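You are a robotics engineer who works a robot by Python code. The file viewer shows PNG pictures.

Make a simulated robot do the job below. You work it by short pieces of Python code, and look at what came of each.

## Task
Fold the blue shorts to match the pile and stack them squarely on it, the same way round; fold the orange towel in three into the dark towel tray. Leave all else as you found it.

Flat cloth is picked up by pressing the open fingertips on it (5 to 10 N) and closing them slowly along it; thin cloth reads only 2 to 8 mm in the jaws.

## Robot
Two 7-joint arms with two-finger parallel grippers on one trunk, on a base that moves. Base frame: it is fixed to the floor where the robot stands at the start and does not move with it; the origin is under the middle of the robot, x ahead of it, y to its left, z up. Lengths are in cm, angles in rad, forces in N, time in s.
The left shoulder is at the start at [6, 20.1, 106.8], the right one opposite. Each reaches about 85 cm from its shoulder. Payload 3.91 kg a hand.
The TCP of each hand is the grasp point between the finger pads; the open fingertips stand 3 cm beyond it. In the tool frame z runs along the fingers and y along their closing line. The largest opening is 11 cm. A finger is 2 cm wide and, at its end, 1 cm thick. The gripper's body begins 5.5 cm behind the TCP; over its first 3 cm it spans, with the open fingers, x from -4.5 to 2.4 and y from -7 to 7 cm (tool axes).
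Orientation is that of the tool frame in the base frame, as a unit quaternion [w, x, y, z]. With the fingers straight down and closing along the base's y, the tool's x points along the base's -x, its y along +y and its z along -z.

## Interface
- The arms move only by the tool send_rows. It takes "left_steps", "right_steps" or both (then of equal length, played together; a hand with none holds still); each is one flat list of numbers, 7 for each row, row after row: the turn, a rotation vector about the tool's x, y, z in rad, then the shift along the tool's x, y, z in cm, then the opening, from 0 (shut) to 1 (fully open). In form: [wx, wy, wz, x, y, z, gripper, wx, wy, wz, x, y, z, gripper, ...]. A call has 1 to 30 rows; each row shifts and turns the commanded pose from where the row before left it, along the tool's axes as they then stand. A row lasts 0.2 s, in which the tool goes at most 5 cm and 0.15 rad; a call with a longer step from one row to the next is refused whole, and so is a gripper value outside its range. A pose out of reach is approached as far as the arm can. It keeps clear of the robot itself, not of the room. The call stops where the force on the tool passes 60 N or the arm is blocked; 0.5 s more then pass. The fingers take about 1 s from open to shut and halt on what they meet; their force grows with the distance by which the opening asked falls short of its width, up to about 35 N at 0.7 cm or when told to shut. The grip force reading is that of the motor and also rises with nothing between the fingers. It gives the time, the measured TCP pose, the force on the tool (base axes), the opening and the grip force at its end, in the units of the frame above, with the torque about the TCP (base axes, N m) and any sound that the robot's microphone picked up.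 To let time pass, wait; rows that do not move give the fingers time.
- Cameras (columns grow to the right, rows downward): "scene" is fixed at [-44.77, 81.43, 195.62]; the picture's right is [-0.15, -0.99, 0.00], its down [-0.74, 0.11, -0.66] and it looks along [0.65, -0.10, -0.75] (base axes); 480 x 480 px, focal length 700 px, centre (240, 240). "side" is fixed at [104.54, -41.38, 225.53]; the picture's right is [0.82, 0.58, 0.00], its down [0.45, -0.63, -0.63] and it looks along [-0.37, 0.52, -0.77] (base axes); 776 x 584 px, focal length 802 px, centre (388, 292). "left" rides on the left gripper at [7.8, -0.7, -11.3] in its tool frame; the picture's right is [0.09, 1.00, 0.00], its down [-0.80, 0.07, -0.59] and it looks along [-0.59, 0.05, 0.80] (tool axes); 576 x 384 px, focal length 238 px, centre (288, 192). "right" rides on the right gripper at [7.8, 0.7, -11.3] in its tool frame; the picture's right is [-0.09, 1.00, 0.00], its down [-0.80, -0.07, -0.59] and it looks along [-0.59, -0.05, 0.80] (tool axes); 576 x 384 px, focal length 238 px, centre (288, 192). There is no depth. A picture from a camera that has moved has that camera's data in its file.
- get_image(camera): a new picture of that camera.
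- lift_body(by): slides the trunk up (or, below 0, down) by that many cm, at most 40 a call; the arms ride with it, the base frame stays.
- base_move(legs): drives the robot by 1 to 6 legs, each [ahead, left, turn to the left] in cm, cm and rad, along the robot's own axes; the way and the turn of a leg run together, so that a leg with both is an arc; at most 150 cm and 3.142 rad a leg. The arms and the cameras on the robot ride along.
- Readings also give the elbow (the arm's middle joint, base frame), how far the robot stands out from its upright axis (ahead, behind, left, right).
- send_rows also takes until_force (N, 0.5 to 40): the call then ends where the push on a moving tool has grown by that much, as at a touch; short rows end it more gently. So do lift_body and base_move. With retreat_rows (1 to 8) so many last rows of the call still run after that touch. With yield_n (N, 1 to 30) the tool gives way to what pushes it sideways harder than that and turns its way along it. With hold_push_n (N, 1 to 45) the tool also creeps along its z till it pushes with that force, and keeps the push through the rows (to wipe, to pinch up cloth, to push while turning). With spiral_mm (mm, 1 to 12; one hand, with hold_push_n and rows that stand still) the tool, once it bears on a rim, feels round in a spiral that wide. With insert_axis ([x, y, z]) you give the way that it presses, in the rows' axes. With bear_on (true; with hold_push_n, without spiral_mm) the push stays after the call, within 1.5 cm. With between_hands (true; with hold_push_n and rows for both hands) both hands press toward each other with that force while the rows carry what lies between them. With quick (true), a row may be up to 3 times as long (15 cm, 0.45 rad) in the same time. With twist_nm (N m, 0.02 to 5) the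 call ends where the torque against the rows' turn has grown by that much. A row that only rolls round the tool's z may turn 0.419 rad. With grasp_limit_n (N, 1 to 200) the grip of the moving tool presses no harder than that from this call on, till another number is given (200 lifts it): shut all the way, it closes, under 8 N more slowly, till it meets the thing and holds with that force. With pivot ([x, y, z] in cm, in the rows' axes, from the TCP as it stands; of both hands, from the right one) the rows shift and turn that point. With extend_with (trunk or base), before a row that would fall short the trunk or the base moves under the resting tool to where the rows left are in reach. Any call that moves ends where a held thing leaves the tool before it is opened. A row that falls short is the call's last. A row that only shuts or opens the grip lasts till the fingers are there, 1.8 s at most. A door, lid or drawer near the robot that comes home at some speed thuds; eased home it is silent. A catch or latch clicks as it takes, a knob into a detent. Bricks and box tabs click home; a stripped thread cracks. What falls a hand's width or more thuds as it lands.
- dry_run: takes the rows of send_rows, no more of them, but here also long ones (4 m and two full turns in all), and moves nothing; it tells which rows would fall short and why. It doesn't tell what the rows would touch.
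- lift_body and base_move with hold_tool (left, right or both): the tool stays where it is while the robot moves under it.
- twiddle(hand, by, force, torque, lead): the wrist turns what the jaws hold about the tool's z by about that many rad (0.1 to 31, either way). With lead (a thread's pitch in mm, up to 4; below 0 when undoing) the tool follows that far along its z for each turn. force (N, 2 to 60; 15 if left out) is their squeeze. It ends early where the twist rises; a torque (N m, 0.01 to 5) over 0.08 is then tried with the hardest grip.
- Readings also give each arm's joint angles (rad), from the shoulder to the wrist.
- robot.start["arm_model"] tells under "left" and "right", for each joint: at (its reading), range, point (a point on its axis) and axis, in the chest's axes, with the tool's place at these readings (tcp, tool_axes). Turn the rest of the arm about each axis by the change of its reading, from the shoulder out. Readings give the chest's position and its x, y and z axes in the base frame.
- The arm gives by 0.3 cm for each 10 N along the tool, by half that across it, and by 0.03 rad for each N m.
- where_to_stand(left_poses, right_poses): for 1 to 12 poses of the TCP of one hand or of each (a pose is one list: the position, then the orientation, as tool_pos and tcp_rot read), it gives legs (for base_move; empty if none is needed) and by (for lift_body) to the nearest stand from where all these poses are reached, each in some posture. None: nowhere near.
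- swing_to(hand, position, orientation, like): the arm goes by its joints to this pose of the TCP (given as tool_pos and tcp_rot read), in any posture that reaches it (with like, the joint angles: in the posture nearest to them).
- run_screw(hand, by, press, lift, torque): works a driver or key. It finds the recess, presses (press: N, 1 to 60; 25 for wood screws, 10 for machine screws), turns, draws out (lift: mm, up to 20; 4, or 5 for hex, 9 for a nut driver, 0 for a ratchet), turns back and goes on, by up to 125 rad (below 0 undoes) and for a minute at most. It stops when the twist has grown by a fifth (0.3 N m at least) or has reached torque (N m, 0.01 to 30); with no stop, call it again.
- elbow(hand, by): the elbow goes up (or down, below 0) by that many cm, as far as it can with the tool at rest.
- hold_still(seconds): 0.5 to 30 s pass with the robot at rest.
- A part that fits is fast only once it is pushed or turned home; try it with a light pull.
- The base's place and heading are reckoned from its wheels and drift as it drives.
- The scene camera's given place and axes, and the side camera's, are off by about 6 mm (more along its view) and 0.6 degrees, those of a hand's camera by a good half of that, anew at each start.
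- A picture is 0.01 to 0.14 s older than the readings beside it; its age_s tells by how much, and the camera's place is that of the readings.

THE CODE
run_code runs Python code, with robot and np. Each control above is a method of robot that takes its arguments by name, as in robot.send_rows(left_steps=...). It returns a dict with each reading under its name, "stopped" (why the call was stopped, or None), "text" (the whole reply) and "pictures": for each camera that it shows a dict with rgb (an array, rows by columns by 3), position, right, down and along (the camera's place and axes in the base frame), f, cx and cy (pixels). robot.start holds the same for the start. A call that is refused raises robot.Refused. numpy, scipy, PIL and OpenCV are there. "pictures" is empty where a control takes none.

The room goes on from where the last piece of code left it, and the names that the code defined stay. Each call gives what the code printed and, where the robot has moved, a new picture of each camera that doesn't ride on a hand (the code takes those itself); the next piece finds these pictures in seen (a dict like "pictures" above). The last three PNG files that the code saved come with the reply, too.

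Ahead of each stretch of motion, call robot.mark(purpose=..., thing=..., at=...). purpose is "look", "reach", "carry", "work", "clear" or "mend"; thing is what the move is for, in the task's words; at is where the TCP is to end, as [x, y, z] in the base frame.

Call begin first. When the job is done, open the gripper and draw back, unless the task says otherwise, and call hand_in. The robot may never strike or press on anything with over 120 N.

Request:
begin()

```text
The code runs in /workdir/runs/start0.
time: 0.0
left_tool_pos: [32.83, 34.19, 99.6]
left_tcp_rot: [-0.001, 0.0, 1.0, -0.001]
left_contact_force: [0.0, 0.0, 0.0]
left_ft_torque: [0.0, 0.0, 0.0]
left_grip_width: 11.0
left_finger_force: 0.1
left_joint angles: [0.288, 0.044, -0.021, 2.079, -0.412, 0.949, -0.079]
left_elbow: [7.4, 32.1, 138.4]
right_tool_pos: [30.74, 2.95, 94.5]
right_tcp_rot: [0.0, 0.0, 1.0, -0.001]
right_contact_force: [0.0, 0.0, 0.0]
right_ft_torque: [0.0, 0.0, 0.0]
right_grip_width: 11.0
right_finger_force: 0.0
right_joint angles: [-0.771, 0.628, 0.014, 2.018, -0.365, 0.78, 1.08]
right_elbow: [20.3, -16.5, 137.2]
trunk travel left (down, up): [-51.2, 7.8]
robot x, y, heading: [-0.18, -0.45, -0.005]
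stands out: [37.0, 29.0, 41.0, 30.0]
chest position: [0.13, 0.1, 106.77]
chest axes: [[1.0, 0.0, -0.0012], [0.0, 1.0, -0.0009], [0.0012, 0.0009, 1.0]]
at 0 s; pictures: scene, side
```

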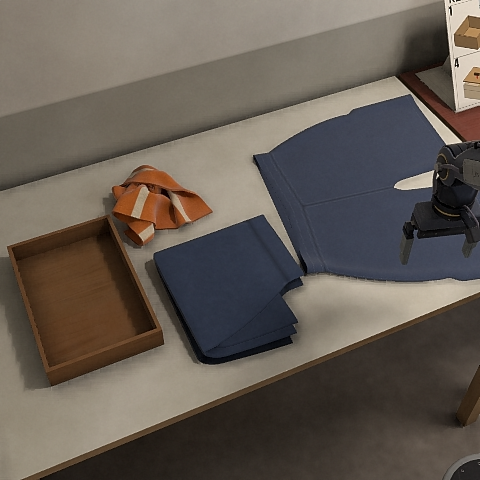

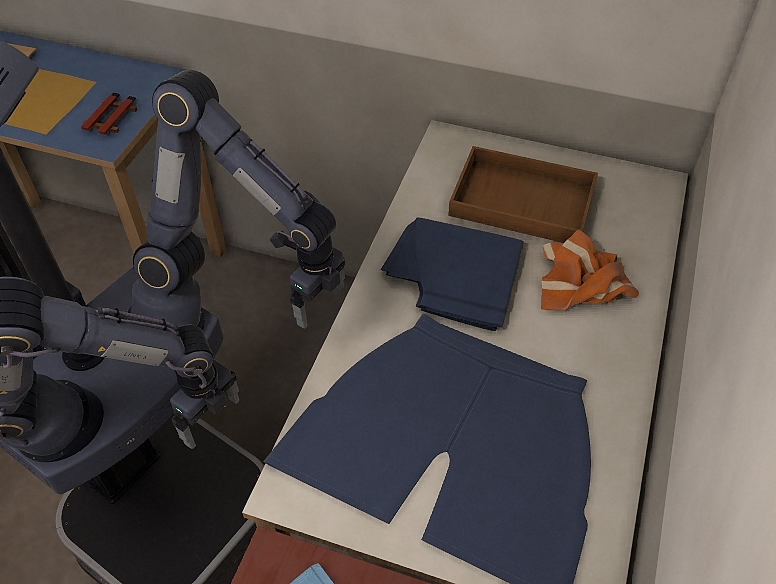

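```python
from PIL import Image
import json
print({k:(v if k!='pictures' else list(v.keys())) for k,v in robot.start.items() if k not in('text',)})
P=robot.start['pictures']
for k,v in P.items():
    print(k,{a:b for a,b in v.items() if a!='rgb'})
Image.fromarray(P['scene']['rgb']).resize((1440,1440),Image.LANCZOS).save('scene0.png')
Image.fromarray(P['side']['rgb']).resize((1552,1168),Image.LANCZOS).save('side0.png')
L=robot.get_image(camera='left'); R=robot.get_image(camera='right')
print(L.keys())
l=L['pictures']['left']; r=R['pictures']['right']
print({a:b for a,b in l.items() if a!='rgb'})
Image.fromarray(np.vstack([l['rgb'],r['rgb']])).resize((1152,1536),Image.LANCZOS).save('hands0.png')
```

```text
{'stopped': None, 'time': 0.0, 'left_tool_pos': [32.83, 34.19, 99.6], 'left_tcp_rot': [-0.001, 0.0, 1.0, -0.001], 'left_contact_force': [0.0, 0.0, 0.0], 'left_ft_torque': [0.0, 0.0, 0.0], 'left_grip_width': 11.0, 'left_finger_force': 0.1, 'left_joint angles': [0.288, 0.044, -0.021, 2.079, -0.412, 0.949, -0.079], 'left_elbow': [7.4, 32.1, 138.4], 'right_tool_pos': [30.74, 2.95, 94.5], 'right_tcp_rot': [0.0, 0.0, 1.0, -0.001], 'right_contact_force': [0.0, 0.0, 0.0], 'right_ft_torque': [0.0, 0.0, 0.0], 'right_grip_width': 11.0, 'right_finger_force': 0.0, 'right_joint angles': [-0.771, 0.628, 0.014, 2.018, -0.365, 0.78, 1.08], 'right_elbow': [20.3, -16.5, 137.2], 'trunk travel left (down, up)': [-51.2, 7.8], 'robot x, y, heading': [-0.18, -0.45, -0.005], 'stands out': [37.0, 29.0, 41.0, 30.0], 'chest position': [0.13, 0.1, 106.77], 'chest axes': [[1.0, 0.0, -0.0012], [0.0, 1.0, -0.0009], [0.0012, 0.0009, 1.0]], 'pictures': ['scene', 'right', 'left', 'side'], 'arm_model': {'left': {'at': [0.2878, 0.04433, -0.02164, 2.07956, -0.41207, 0.94981, -0.07837], 'range': [[-2.25147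, 2.25147], [-1.46608, 2.05949], [-2.56563, 2.56563], [0.03491, 2.6529], [-2.86234, 2.86234], [-2.00713, 2.00713], [-3.00197, 3.00197]], 'point': [[5.89, 14.54, -15.08], [5.87, 20.04, 0.05], [6.29, 23.63, 9.52], [7.27, 31.99, 31.63], [15.37, 32.64, 25.83], [32.58, 34.0, 13.49], [32.58, 34.0, 6.49]], 'axis': [[-0.0011, 0.3421, 0.9397], [-0.2834, 0.901, -0.3283], [-0.0414, -0.3536, -0.9345], [-0.304, 0.8954, -0.3253], [-0.8111, -0.0642, 0.5814], [-0.0785, 0.9969, 0.0006], [-0.0005, -0.0006, 1.0]], 'slides': [False, False, False, False, False, False, False], 'tcp': [32.59, 34.01, -7.01], 'tool_axes': [[-1.0, -0.0002, -0.0005], [-0.0002, 1.0, 0.0006], [0.0005, 0.0006, -1.0]]}, 'right': {'at': [-0.77126, 0.62867, 0.01326, 2.01812, -0.36477, 0.78069, 1.07984], 'range': [[-2.25147, 2.25147], [-1.46608, 2.05949], [-2.56563, 2.56563], [0.03491, 2.6529], [-2.86234, 2.86234], [-2.00713, 2.00713], [-3.00197, 3.00197]], 'point': [[5.89, -14.7, -15.1], [5.87, -20.24, 0.01], [10.13, -19.15, 9.15], [20.09, -16.62, 30.46], [23.41, -10.42, 23.38], [30.48, 2.76, 8.33], [30.49, 2.77, 1.33]], 'axis': [[0.0011, 0.3437, -0.9391], [-0.6973, 0.6734, 0.2456], [0.4206, 0.1069, 0.9009], [-0.7049, 0.6636, 0.2504], [0.333, 0.6213, -0.7093], [-0.882, 0.4713, -0.0012], [0.0018, 0.0009, -1.0]], 'slides': [False, False, False, False, False, False, False], 'tcp': [30.51, 2.78, -12.17], 'tool_axes': [[-1.0, -0.0002, -0.0018], [-0.0002, 1.0, 0.0009], [0.0018, 0.0009, -1.0]]}}}
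scene {'position': array([-44.77,  81.43, 195.62]), 'right': array([-0.1497, -0.9887,  0.    ]), 'down': array([-0.7427,  0.1125, -0.6602]), 'along': array([ 0.6527, -0.0988, -0.7511]), 'f': 700.5, 'cx': 240.0, 'cy': 240.0, 'age_s': 0.019}
right {'position': array([ 22.9 ,   3.61, 105.88]), 'right': array([8.90e-02, 9.96e-01, 1.00e-04]), 'down': array([ 0.8014, -0.0717,  0.5939]), 'along': array([ 0.5915, -0.0528, -0.8046]), 'f': 238.5, 'cx': 288.0, 'cy': 192.0, 'age_s': 0.031}
left {'position': array([ 25.1 ,  33.56, 110.88]), 'right': array([-8.710e-02,  9.962e-01,  2.000e-04]), 'down': array([0.8022, 0.07  , 0.5929]), 'along': array([ 0.5906,  0.0519, -0.8053]), 'f': 238.5, 'cx': 288.0, 'cy': 192.0, 'age_s': 0.029}
side {'position': array([104.54, -41.38, 225.53]), 'right': array([0.816, 0.578, 0.   ]), 'down': array([ 0.4473, -0.6315, -0.6334]), 'along': array([-0.3661,  0.5169, -0.7738]), 'f': 802.3, 'cx': 388.0, 'cy': 292.0, 'age_s': 0.046}
dict_keys(['stopped', 'text', 'taken', 'pictures'])
{'position': array([ 25.1 ,  33.56, 110.88]), 'right': array([-8.710e-02,  9.962e-01,  2.000e-04]), 'down': array([0.8022, 0.07  , 0.5929]), 'along': array([ 0.5906,  0.0519, -0.8053]), 'f': 238.5, 'cx': 288.0, 'cy': 192.0, 'age_s': 0.029}
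at 0 s; pictures: scene0.png, side0.png, hands0.png
```

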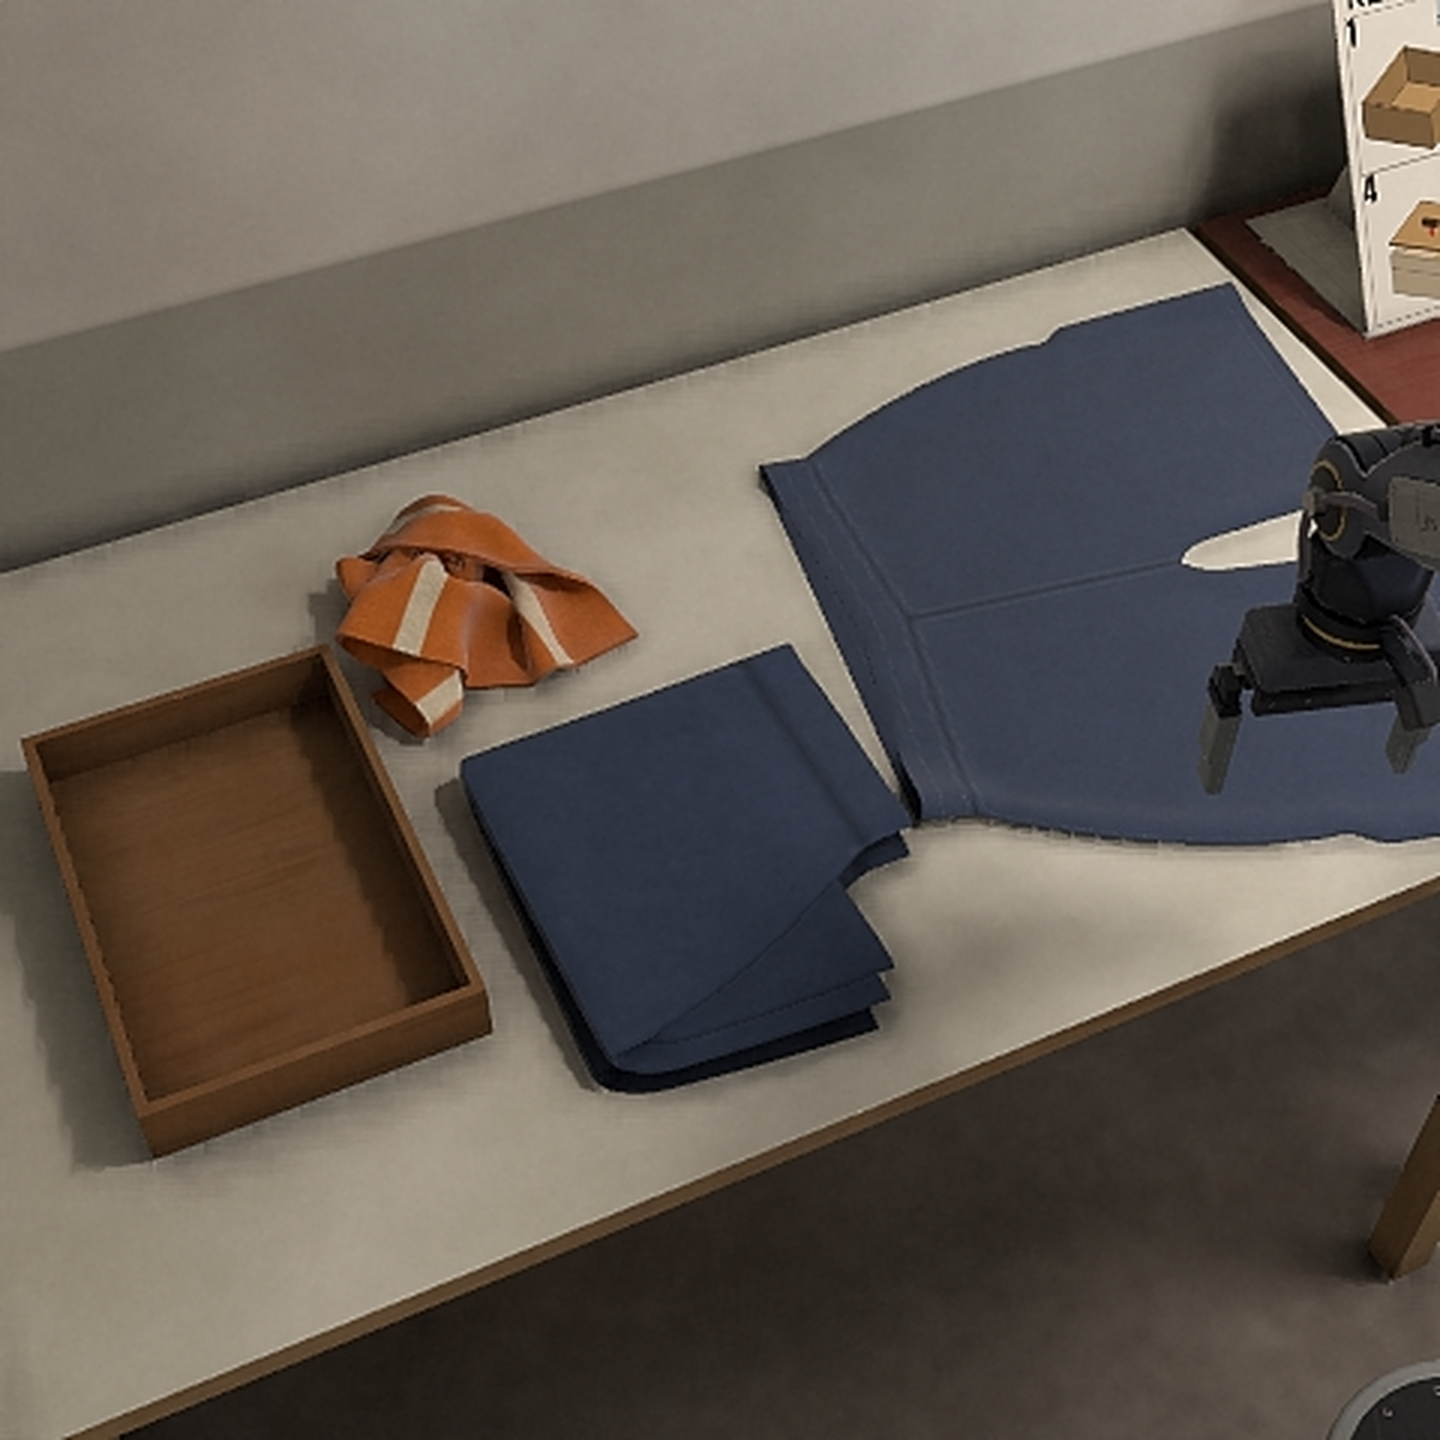

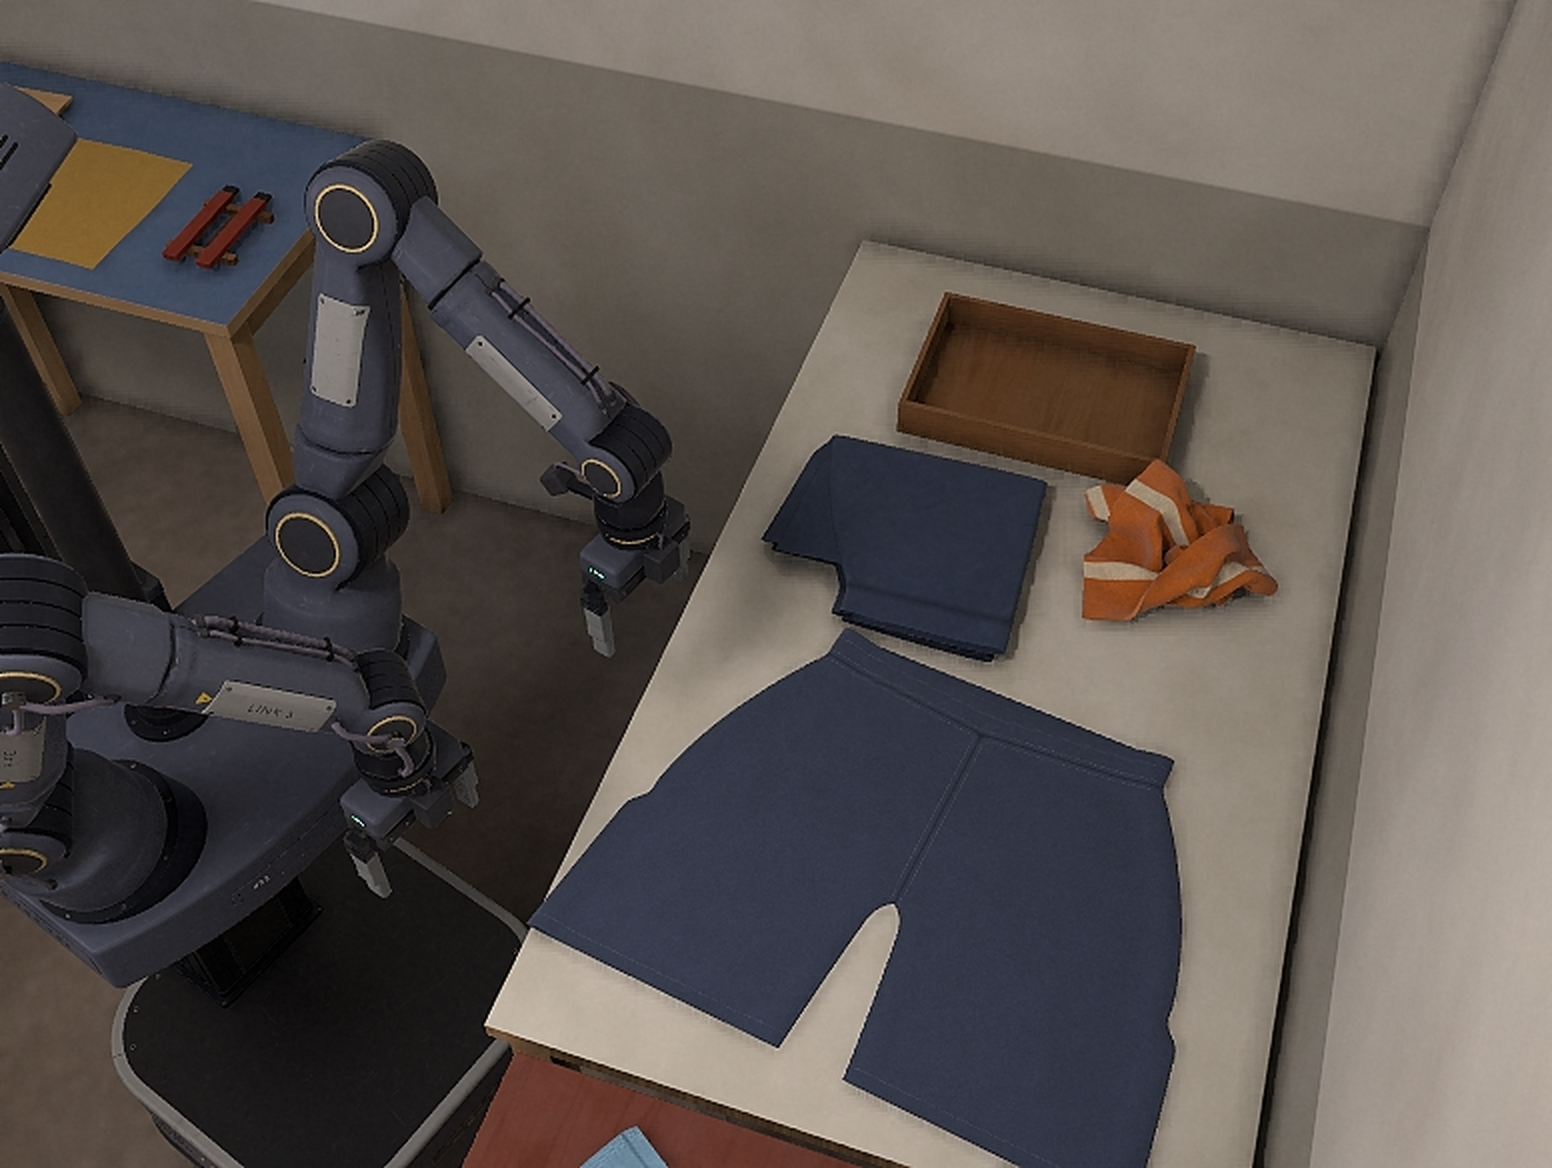

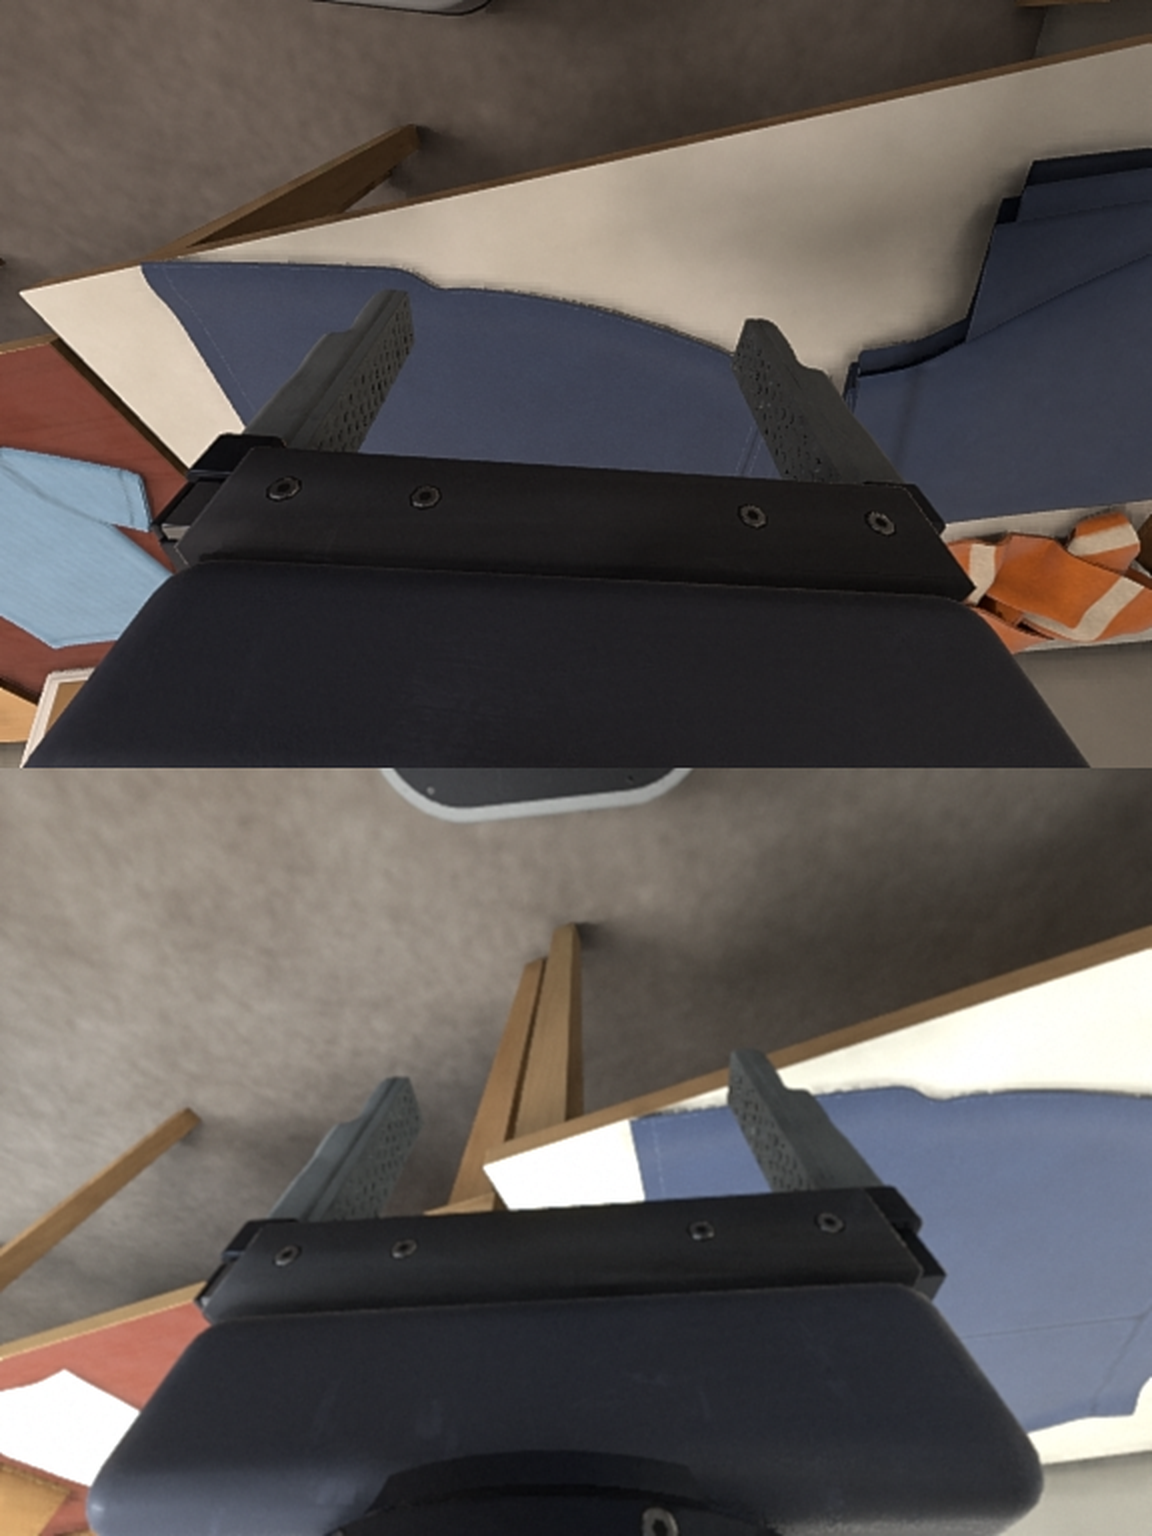

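```python
import cv2
from scipy.spatial.transform import Rotation as Rot
def ray(c,u,v):
    d=np.array(c['along'])+np.array(c['right'])*(u-c['cx'])/c['f']+np.array(c['down'])*(v-c['cy'])/c['f']
    return np.array(c['position'],float),d/np.linalg.norm(d)
def onz(c,u,v,z):
    o,d=ray(c,u,v); return o+d*(z-o[2])/d[2]
def proj(c,p):
    q=np.asarray(p,float)-np.array(c['position']); w=q@np.array(c['along'])
    return np.stack([c['cx']+c['f']*(q@np.array(c['right']))/w, c['cy']+c['f']*(q@np.array(c['down']))/w],-1)
def tri(*obs):
    A=np.zeros((3,3));b=np.zeros(3)
    for c,u,v in obs:
        o,d=ray(c,u,v);M=np.eye(3)-np.outer(d,d);A+=M;b+=M@o
    p=np.linalg.solve(A,b)
    return p.round(2),[np.round(proj(c,p)-[u,v],1) for c,u,v in obs]
S0=P['scene'];D0=P['side'];L0=l;R0=r
pts={'crotch':[(S0,1183/3,561/3),(D0,894/2,903/2)],
'waist far':[(S0,759/3,466/3),(D0,1173/2,760/2)],
'waist near':[(S0,918/3,822/3),(D0,848/2,628/2)],
'seam':[(S0,912/3,617/3),(D0,980/2,737/2)],
'towel corner':[(S0,638/3,634/3),(D0,1083/2,619/2)],
'tray near right top':[(S0,485/3,989/3),(D0,899/2,402/2)],
'tray near right bot':[(S0,492/3,1031/3),(D0,897/2,430/2)],
'tray near left top':[(S0,139/3,1114/3),(D0,946/2,292/2)],
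'tray far left top':[(S0,22/3,740/3),(D0,1195/2,346/2)],
'table corner':[(D0,485/2,1026/2),(L0,20/2,292/2),(R0,484/2,(1166-768)/2)],
'hem near':[(D0,528/2,924/2),(L0,142/2,265/2),(R0,632/2,(1120-768)/2)],
'pile far right':[(S0,789/3,644/3),(D0,1005/2,652/2)],
'pile far left':[(S0,462/3,762/3),(D0,1046/2,481/2)],
'pile hem':[(S0,893/3,966/3),(D0,763/2,539/2)],
}
for k,o in pts.items(): print(k,tri(*o))
```

```text
crotch (array([68.54, 28.19, 79.09]), [array([-4.4, -2.5]), array([-5.5,  2.1])])
waist far (array([84.1 , 59.58, 79.7 ]), [array([-3.7, -2.8]), array([-4.7,  2.5])])
waist near (array([45.46, 54.56, 79.51]), [array([-4.5, -2.8]), array([-4.5,  1.9])])
seam (array([65.51, 50.6 , 79.23]), [array([-3.7, -2.5]), array([-4.3,  2. ])])
towel corner (array([66.93, 71.66, 79.15]), [array([-3.3, -2.5]), array([-3.6,  2. ])])
tray near right top (array([32.74, 85.53, 83.8 ]), [array([-3.4, -2.4]), array([-2.7,  1.5])])
tray near right bot (array([32.77, 85.5 , 78.87]), [array([-3.4, -2.3]), array([-2.8,  1.5])])
tray near left top (array([ 26.68, 106.98,  83.8 ]), [array([-2.9, -2.1]), array([-2.1,  1.3])])
tray far left top (array([ 58.63, 116.16,  83.89]), [array([-3.2, -2.5]), array([-2.6,  2. ])])
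table corner (array([43.73, -4.85, 78.95]), [array([-2.5, -0. ]), array([4. , 0.1]), array([0.4, 2. ])])
hem near (array([40.34,  5.63, 79.71]), [array([-1.9, -0.4]), array([ 4. , -0.5]), array([-0.8,  2.9])])
pile far right (array([62.45, 60.84, 81.09]), [array([-3.9, -2.7]), array([-4.3,  2.1])])
pile far left (array([53.75, 85.82, 81.88]), [array([-3.6, -2.7]), array([-3.3,  2. ])])
pile hem (array([31.31, 58.8 , 82.14]), [array([-1.6, -0.9]), array([-1.3,  0.5])])
at 0 s; pictures: none, as the robot has not moved
```

```python
from PIL import ImageDraw
def crop(c,u0,v0,u1,v1,s=6,gain=1.0,gamma=1.0,step=20,grid=True):
    im=c['rgb'][v0:v1,u0:u1].astype(float)/255
    im=np.clip((im*gain),0,1)**gamma
    I=Image.fromarray((im*255).astype(np.uint8)).resize(((u1-u0)*s,(v1-v0)*s),Image.BICUBIC)
    d=ImageDraw.Draw(I)
    if grid:
        for u in range((u0//step+1)*step,u1,step):
            d.line([((u-u0)*s,0),((u-u0)*s,10)],fill=(255,255,0)); d.text(((u-u0)*s+2,10),str(u),fill=(255,255,0))
        for v in range((v0//step+1)*step,v1,step):
            d.line([(0,(v-v0)*s),(10,(v-v0)*s)],fill=(255,255,0)); d.text((12,(v-v0)*s-5),str(v),fill=(255,255,0))
    return I
crop(S0,135,195,325,380,s=7,gain=2.0,gamma=0.8).save('a.png')
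crop(D0,370,205,540,345,s=8,gain=2.2,gamma=0.8).save('b.png')
crop(L0,400,50,576,280,s=6,gain=2.0,gamma=0.8).save('c.png')
```

```text
at 0 s; pictures: a.png, b.png, c.png
```

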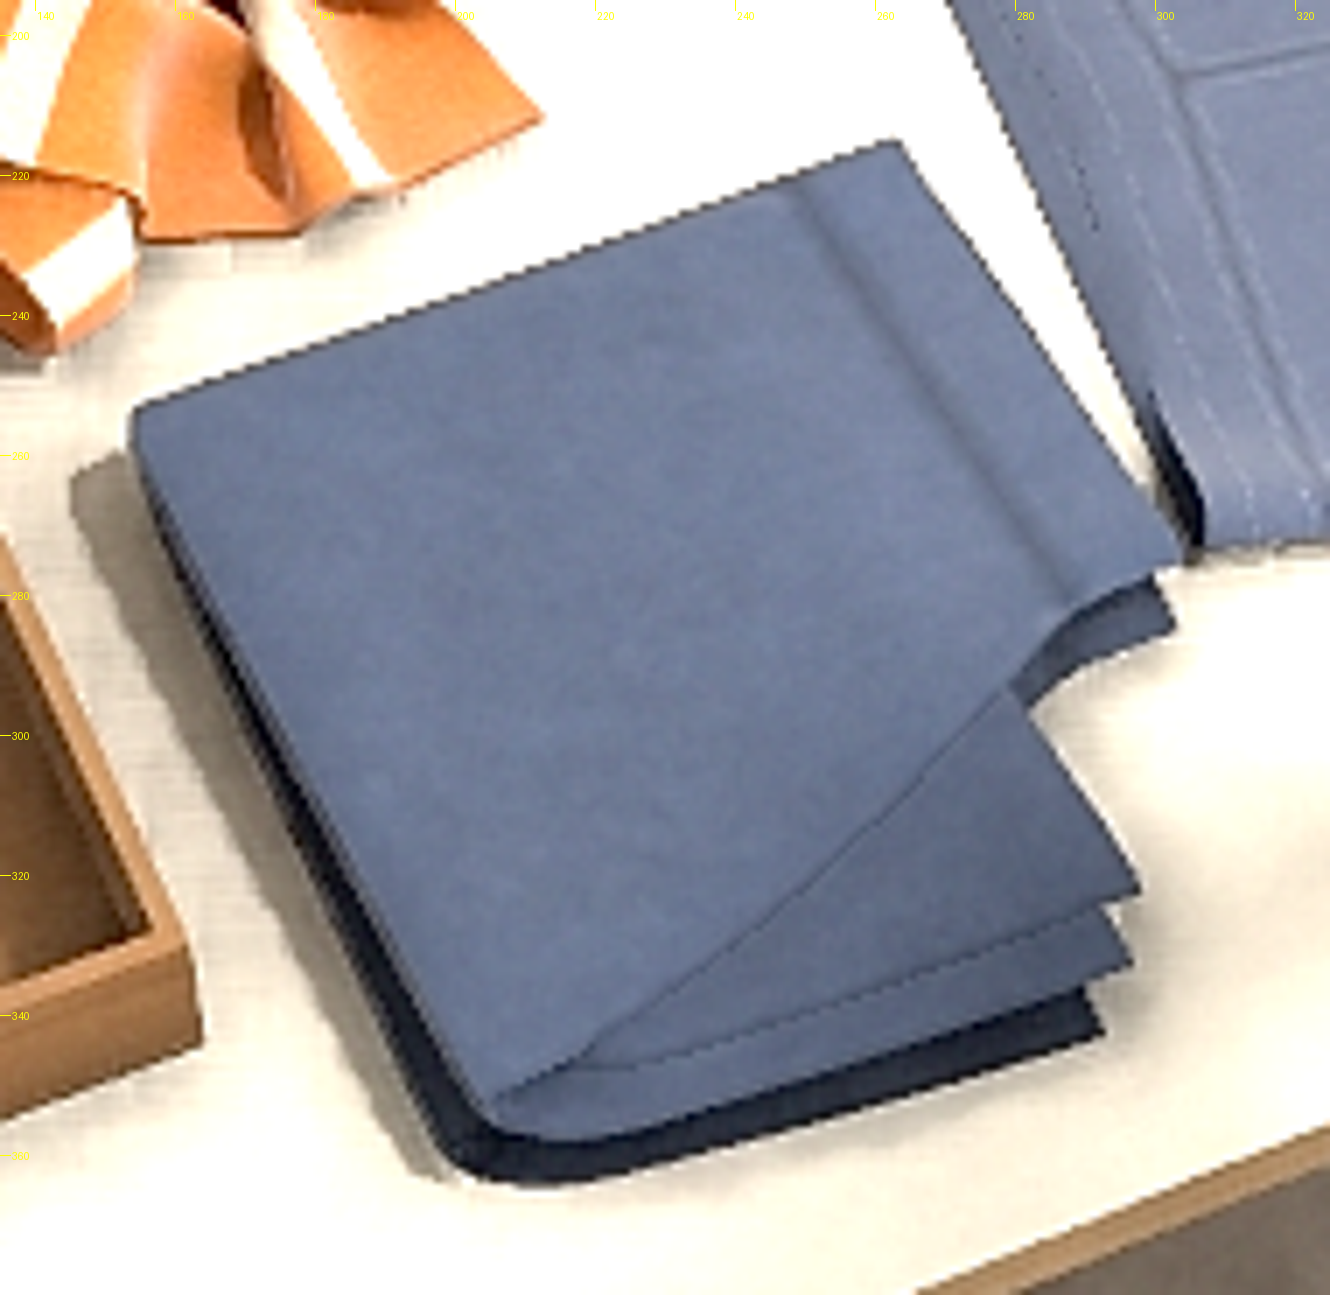

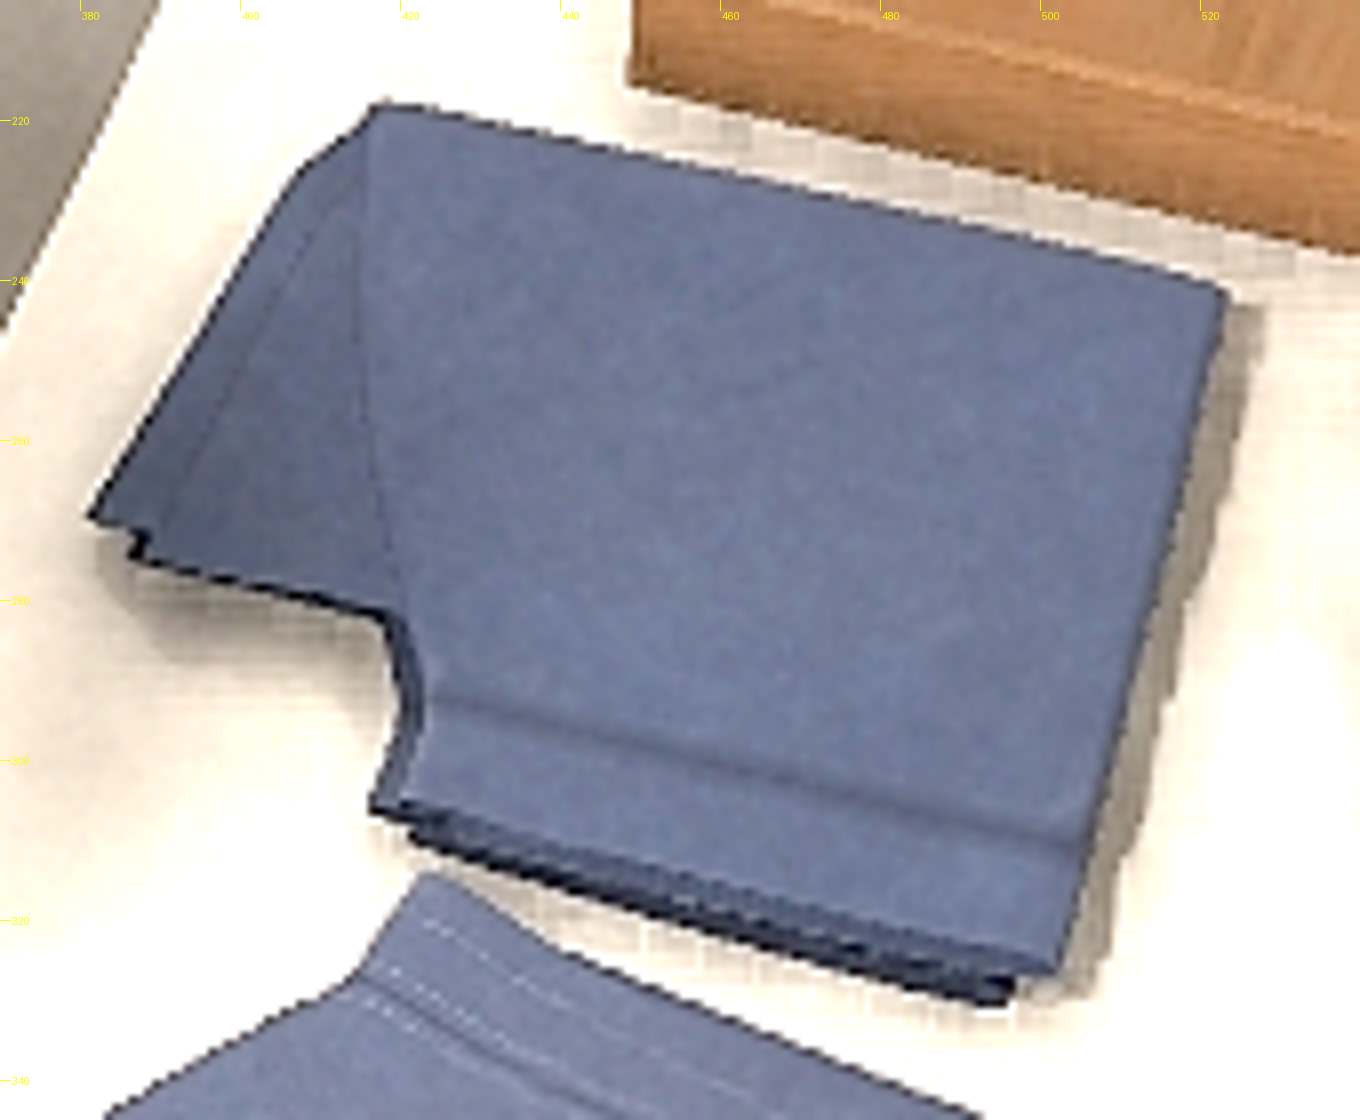

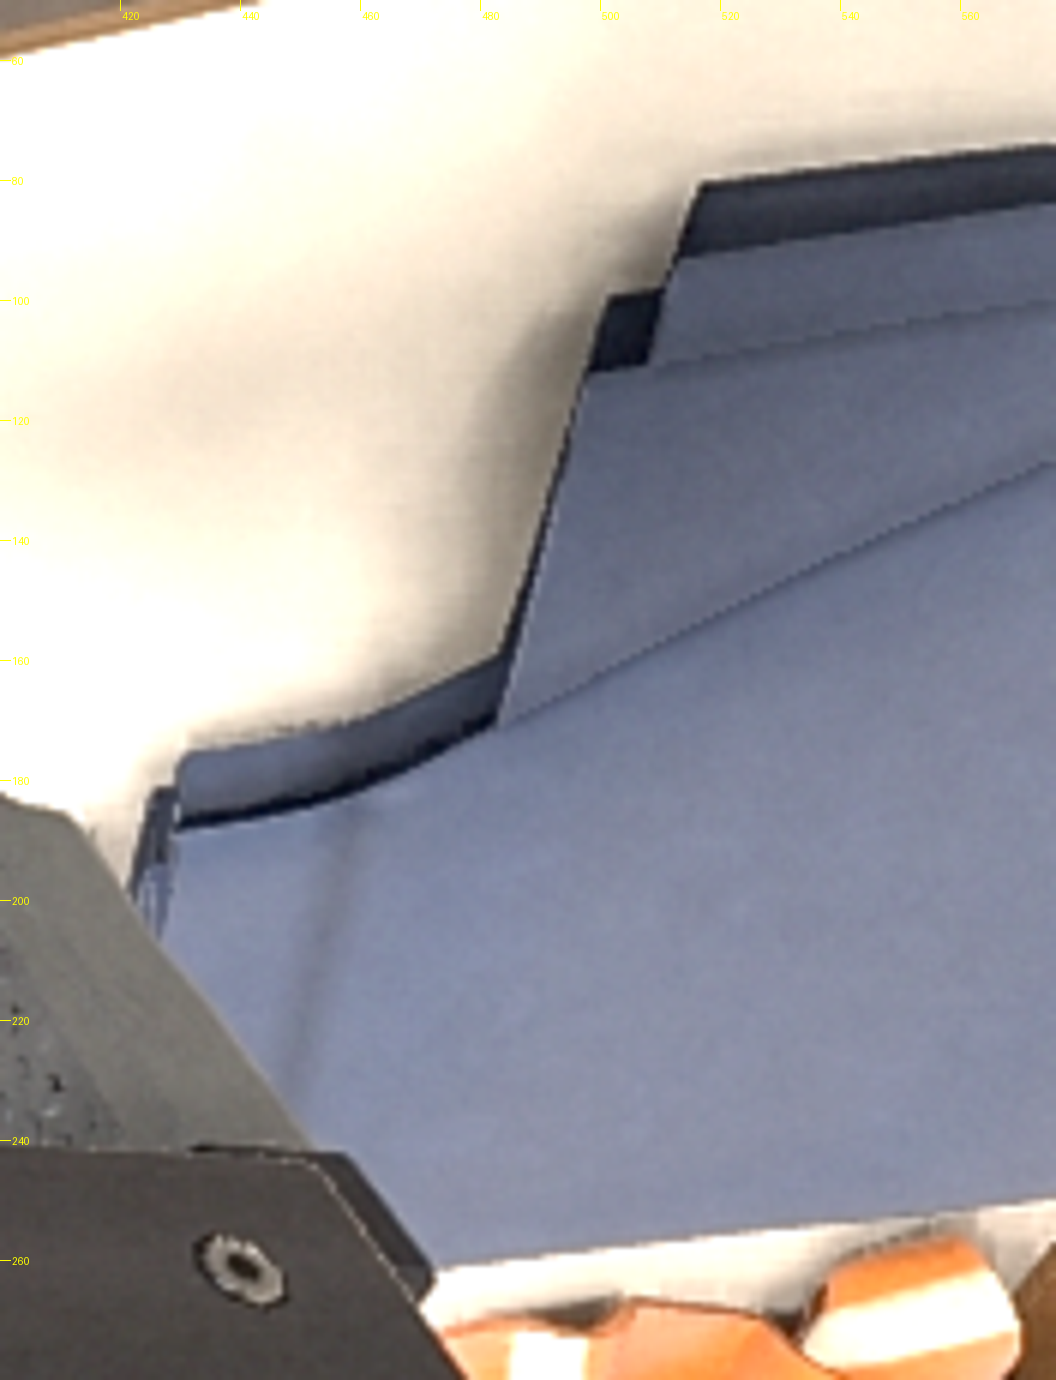

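```python
from scipy.optimize import least_squares
cams={'S':S0,'D':D0,'L':L0,'R':R0}
obs={
'crotch':({'S':(1183/3,561/3),'D':(894/2,903/2)},None),
'waist far':({'S':(759/3,466/3),'D':(1173/2,760/2)},None),
'seam':({'S':(135+1180/7,195+77/7),'D':(980/2,737/2)},None),
'towel corner':({'S':(135+545/7,195+119/7),'D':(1083/2,619/2)},None),
'tray nr top':({'S':(135+189/7,195+940/7),'D':(899/2,402/2)},None),
'tray nr bot':({'S':(135+204/7,195+1045/7),'D':(370+628/8,205+85/8)},'T'),
'tray nl top':({'S':(139/3,1114/3),'D':(946/2,292/2)},None),
'tray fl top':({'S':(22/3,740/3),'D':(1195/2,346/2)},None),
'table corner':({'D':(485/2,1026/2),'L':(20/2,292/2),'R':(484/2,(1166-768)/2)},'T'),
'hem near':({'D':(528/2,924/2),'L':(142/2,265/2),'R':(632/2,(1120-768)/2)},None),
'pile far right':({'S':(135+900/7,195+140/7),'D':(370+1056/8,205+972/8)},None),
'pile far left':({'S':(135+133/7,195+408/7),'D':(370+1228/8,205+290/8)},None),
'pile hem low':({'S':(135+1135/7,195+963/7),'D':(370+88/8,205+516/8),'L':(400+680/6,50+258/6)},None),
'pile hem up':({'S':(135+1143/7,195+890/7),'L':(400+588/6,50+375/6)},None),
'pile hem bottom':({'S':(135+1106/7,195+1033/7),'L':(400+700/6,50+184/6)},None),
'pile waist up':({'S':(135+1183/7,195+565/7),'D':(370+404/8,205+795/8),'L':(400+176/6,50+830/6)},None),
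'pile waist low':({'S':(135+1178/7,195+628/7),'L':(400+183/6,50+754/6)},None),
'table far right':({'S':(1186/3,228/3)},'T'),
'table near left':({'D':(862/2,241/2)},'T'),
'table far left':({'D':(1376/2,347/2)},'T'),
'notch near':({'S':(1350/3,835/3),'D':(648/2,794/2),'L':(436/2,288/2),'R':(940/2,(1099-768)/2)},None),
}
fixed=[('D',(604/2,654/2),[32.83,34.19-6,96.6]),('D',(383/2,893/2),[30.74,2.95-6,91.5]),('S',(1212/3,789/3),[32.83,34.19+6,96.6]),('S',(1402/3,769/3),[32.83,34.19-6,96.6])]
def adj(c,x):
    Rm=Rot.from_rotvec(x[3:]).as_matrix(); d=dict(c)
    d['position']=np.array(c['position'])+x[:3]
    for k in('right','down','along'): d[k]=Rm@np.array(c[k])
    return d
names=list(obs); ck=list(cams)
p0=[]
for n in names:
    o=[(cams[k],*uv) for k,uv in obs[n][0].items()]
    p0.append(tri(*o)[0] if len(o)>1 else onz(*o[0],79))
def res(x):
    cs={k:adj(cams[k],x[6*i:6*i+6]) for i,k in enumerate(ck)}
    T=x[24]; r=[]
    for i,k in enumerate(ck):
        sp,sr=(0.5,0.007) if k in'SD' else (0.25,0.004)
        r+=list(x[6*i:6*i+3]/sp)+list(x[6*i+3:6*i+6]/sr)
    for j,n in enumerate(names):
        p=x[25+3*j:28+3*j]
        for k,uv in obs[n][0].items(): r+=list((proj(cs[k],p)-uv)/0.7)
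        if obs[n][1]: r.append((p[2]-T)/0.05)
    for k,uv,p in fixed: r+=list((proj(cs[k],p)-uv)/1.5)
    return np.array(r)
s=least_squares(res,np.r_[np.zeros(24),79,np.ravel(p0)],loss='soft_l1')
print(s.cost,'table',s.x[24]); print(s.x[:24].reshape(4,6).round(4))
C={k:adj(cams[k],s.x[6*i:6*i+6]) for i,k in enumerate(ck)}
for j,n in enumerate(names):
    p=s.x[25+3*j:28+3*j]; print(n,p.round(2),[(k,(proj(C[k],p)-uv).round(1)) for k,uv in obs[n][0].items()])
for k,uv,p in fixed: print(k,proj(C[k],p)-uv)
```

```text
8.247512575576415 table 79.94650673089863
[[ 7.330e-02  2.698e-01  4.195e-01  0.000e+00 -4.300e-03  8.500e-03]
 [-3.068e-01  2.998e-01  6.280e-02 -1.200e-03  8.000e-03 -1.800e-03]
 [-1.657e-01 -8.080e-02  4.080e-02 -2.000e-04  8.000e-04 -4.200e-03]
 [ 1.177e-01  1.183e-01  1.776e-01  8.000e-04 -1.300e-03  8.000e-04]]
crotch [68.11 28.86 80.49] [('S', array([-0.1, -0. ])), ('D', array([-0.1,  0. ]))]
waist far [83.49 60.22 80.83] [('S', array([0.1, 0.1])), ('D', array([ 0.1, -0.1]))]
seam [64.98 51.26 80.43] [('S', array([0.3, 0.2])), ('D', array([ 0.3, -0.1]))]
towel corner [66.28 72.2  80.24] [('S', array([0., 0.])), ('D', array([ 0., -0.]))]
tray nr top [32.26 85.77 85.2 ] [('S', array([-0.1, -0.1])), ('D', array([-0.1,  0.1]))]
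tray nr bot [32.28 85.8  79.95] [('S', array([-0.1,  0.1])), ('D', array([-0. ,  0.3]))]
tray nl top [ 26.11 107.17  85.12] [('S', array([-0., -0.])), ('D', array([-0.,  0.]))]
tray fl top [ 57.94 116.56  84.91] [('S', array([-0.1, -0.1])), ('D', array([-0.1,  0.1]))]
table corner [42.89 -4.44 79.94] [('D', array([ 0. , -0.2])), ('L', array([-0.1,  0.2])), ('R', array([-0.1, -0.1]))]
hem near [39.58  5.84 80.73] [('D', array([0. , 0.2])), ('L', array([ 0. , -0.6])), ('R', array([0.1, 0.5]))]
pile far right [61.87 61.26 82.25] [('S', array([-0.2, -0.1])), ('D', array([-0.2,  0.1]))]
pile far left [53.37 86.21 83.01] [('S', array([-0., -0.])), ('D', array([-0.1,  0. ]))]
pile hem low [29.83 59.85 82.12] [('S', array([0.3, 0.2])), ('D', array([ 0.4, -0.4])), ('L', array([-0.1,  0. ]))]
pile hem up [32.05 59.24 82.37] [('S', array([0.1, 0.2])), ('L', array([0. , 0.1]))]
pile hem bottom [28.75 60.84 80.51] [('S', array([0., 0.])), ('L', array([0., 0.]))]
pile waist up [43.45 55.86 82.39] [('S', array([-0.4, -0.3])), ('D', array([-0.7,  0.4])), ('L', array([0.1, 0. ]))]
pile waist low [42.1  56.11 81.  ] [('S', array([0., 0.])), ('L', array([0., 0.]))]
table far right [111.63  15.62  79.95] [('S', array([ 0., -0.]))]
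table near left [  7.61 115.31  79.95] [('D', array([0., 0.]))]
table far left [ 76.18 135.7   79.95] [('D', array([ 0., -0.]))]
notch near [39.92 24.96 80.3 ] [('S', array([ 0.3, -0. ])), ('D', array([0.7, 0. ])), ('L', array([-0.1, -0.1])), ('R', array([ 0.1, -0.1]))]
D [-0.59467139 -1.68640442]
D [-1.67467684 -0.75840328]
S [-0.25865325 -0.64278264]
S [-1.14149196 -1.02111713]
at 0 s; pictures: none, as the robot has not moved
```

```python
XC={k:s.x[6*i:6*i+6].copy() for i,k in enumerate(ck)}
TZ=80.0
TH=np.arctan2(35.28,119.75); O=np.array([42.89,-4.44])
U=np.array([np.cos(TH),np.sin(TH)]);V=np.array([-np.sin(TH),np.cos(TH)])
def t2b(u,v,z=TZ): 
    p=O+u*U+v*V; return np.array([p[0],p[1],z])
def b2t(p): 
    q=np.asarray(p)[:2]-O; return np.array([q@U,q@V,p[2]])
def cS(p=None): return adj((p or seen)['scene'],XC['S'])
def cD(p=None): return adj((p or seen)['side'],XC['D'])
def ortho(c,z=TZ,u0=-8,u1=76,v0=-5,v1=128,s=11,gain=1.5,gamma=0.8,grid=10,marks=()):
    # picture: v grows to the left, u grows upward (as the robot sees the table)
    W=int((v1-v0)*s);H=int((u1-u0)*s)
    vv=v1-(np.arange(W)+.5)/s; uu=u1-(np.arange(H)+.5)/s
    Vv,Uu=np.meshgrid(vv,uu)
    p=np.stack([O[0]+Uu*U[0]+Vv*V[0],O[1]+Uu*U[1]+Vv*V[1],np.full_like(Uu,z)],-1)
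    q=proj(c,p).astype(np.float32)-0.5
    im=cv2.remap(c['rgb'],q[...,0],q[...,1],cv2.INTER_CUBIC)
    im[((p-np.array(c['position']))@np.array(c['along']))<1]=0
    im=(np.clip(im/255*gain,0,1)**gamma*255).astype(np.uint8)
    I=Image.fromarray(im);d=ImageDraw.Draw(I,'RGBA')
    if grid:
        for u in range(int(np.ceil(u0/grid))*grid,int(u1)+1,grid):
            y=(u1-u)*s; d.line([(0,y),(W,y)],fill=(255,255,0,70)); d.text((2,y),'u%d'%u,fill=(255,0,0))
        for v in range(int(np.ceil(v0/grid))*grid,int(v1)+1,grid):
            x=(v1-v)*s; d.line([(x,0),(x,H)],fill=(255,255,0,70)); d.text((x+2,2),'v%d'%v,fill=(255,0,0))
    for m in marks:
        x=(v1-m[1])*s;y=(u1-m[0])*s; d.ellipse([x-3,y-3,x+3,y+3],fill=(0,255,0))
    return I
ortho(C['S'],80.4).save('a.png');ortho(C['D'],80.4).save('b.png')
for j,n in enumerate(names): print(n,b2t(s.x[25+3*j:28+3*j]).round(1))
print(np.degrees(TH), b2t([0,0,0]))
```

```text
crotch [33.6 24.8 80.5]
waist far [57.2 50.5 80.8]
seam [36.9 47.2 80.4]
towel corner [44.1 66.9 80.2]
tray nr top [15.3 89.5 85.2]
tray nr bot [15.3 89.6 80. ]
tray nl top [ 15.4 111.8  85.1]
tray fl top [ 48.6 111.8  84.9]
table corner [-0.   0.  79.9]
hem near [-0.3 10.8 80.7]
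pile far right [36.8 57.7 82.2]
pile far left [35.7 84.  83. ]
pile hem low [ 5.6 65.4 82.1]
pile hem up [ 7.6 64.1 82.4]
pile hem bottom [ 4.9 66.6 80.5]
pile waist up [17.6 57.7 82.4]
pile waist low [16.4 58.3 81. ]
table far right [71.6 -0.2 79.9]
table near left [ -0.  124.8  79.9]
table far left [ 71.5 125.   79.9]
notch near [ 5.5 29.  80.3]
16.41569983193827 [-39.88689348  16.3799093    0.        ]
at 0 s; pictures: a.png, b.png
```

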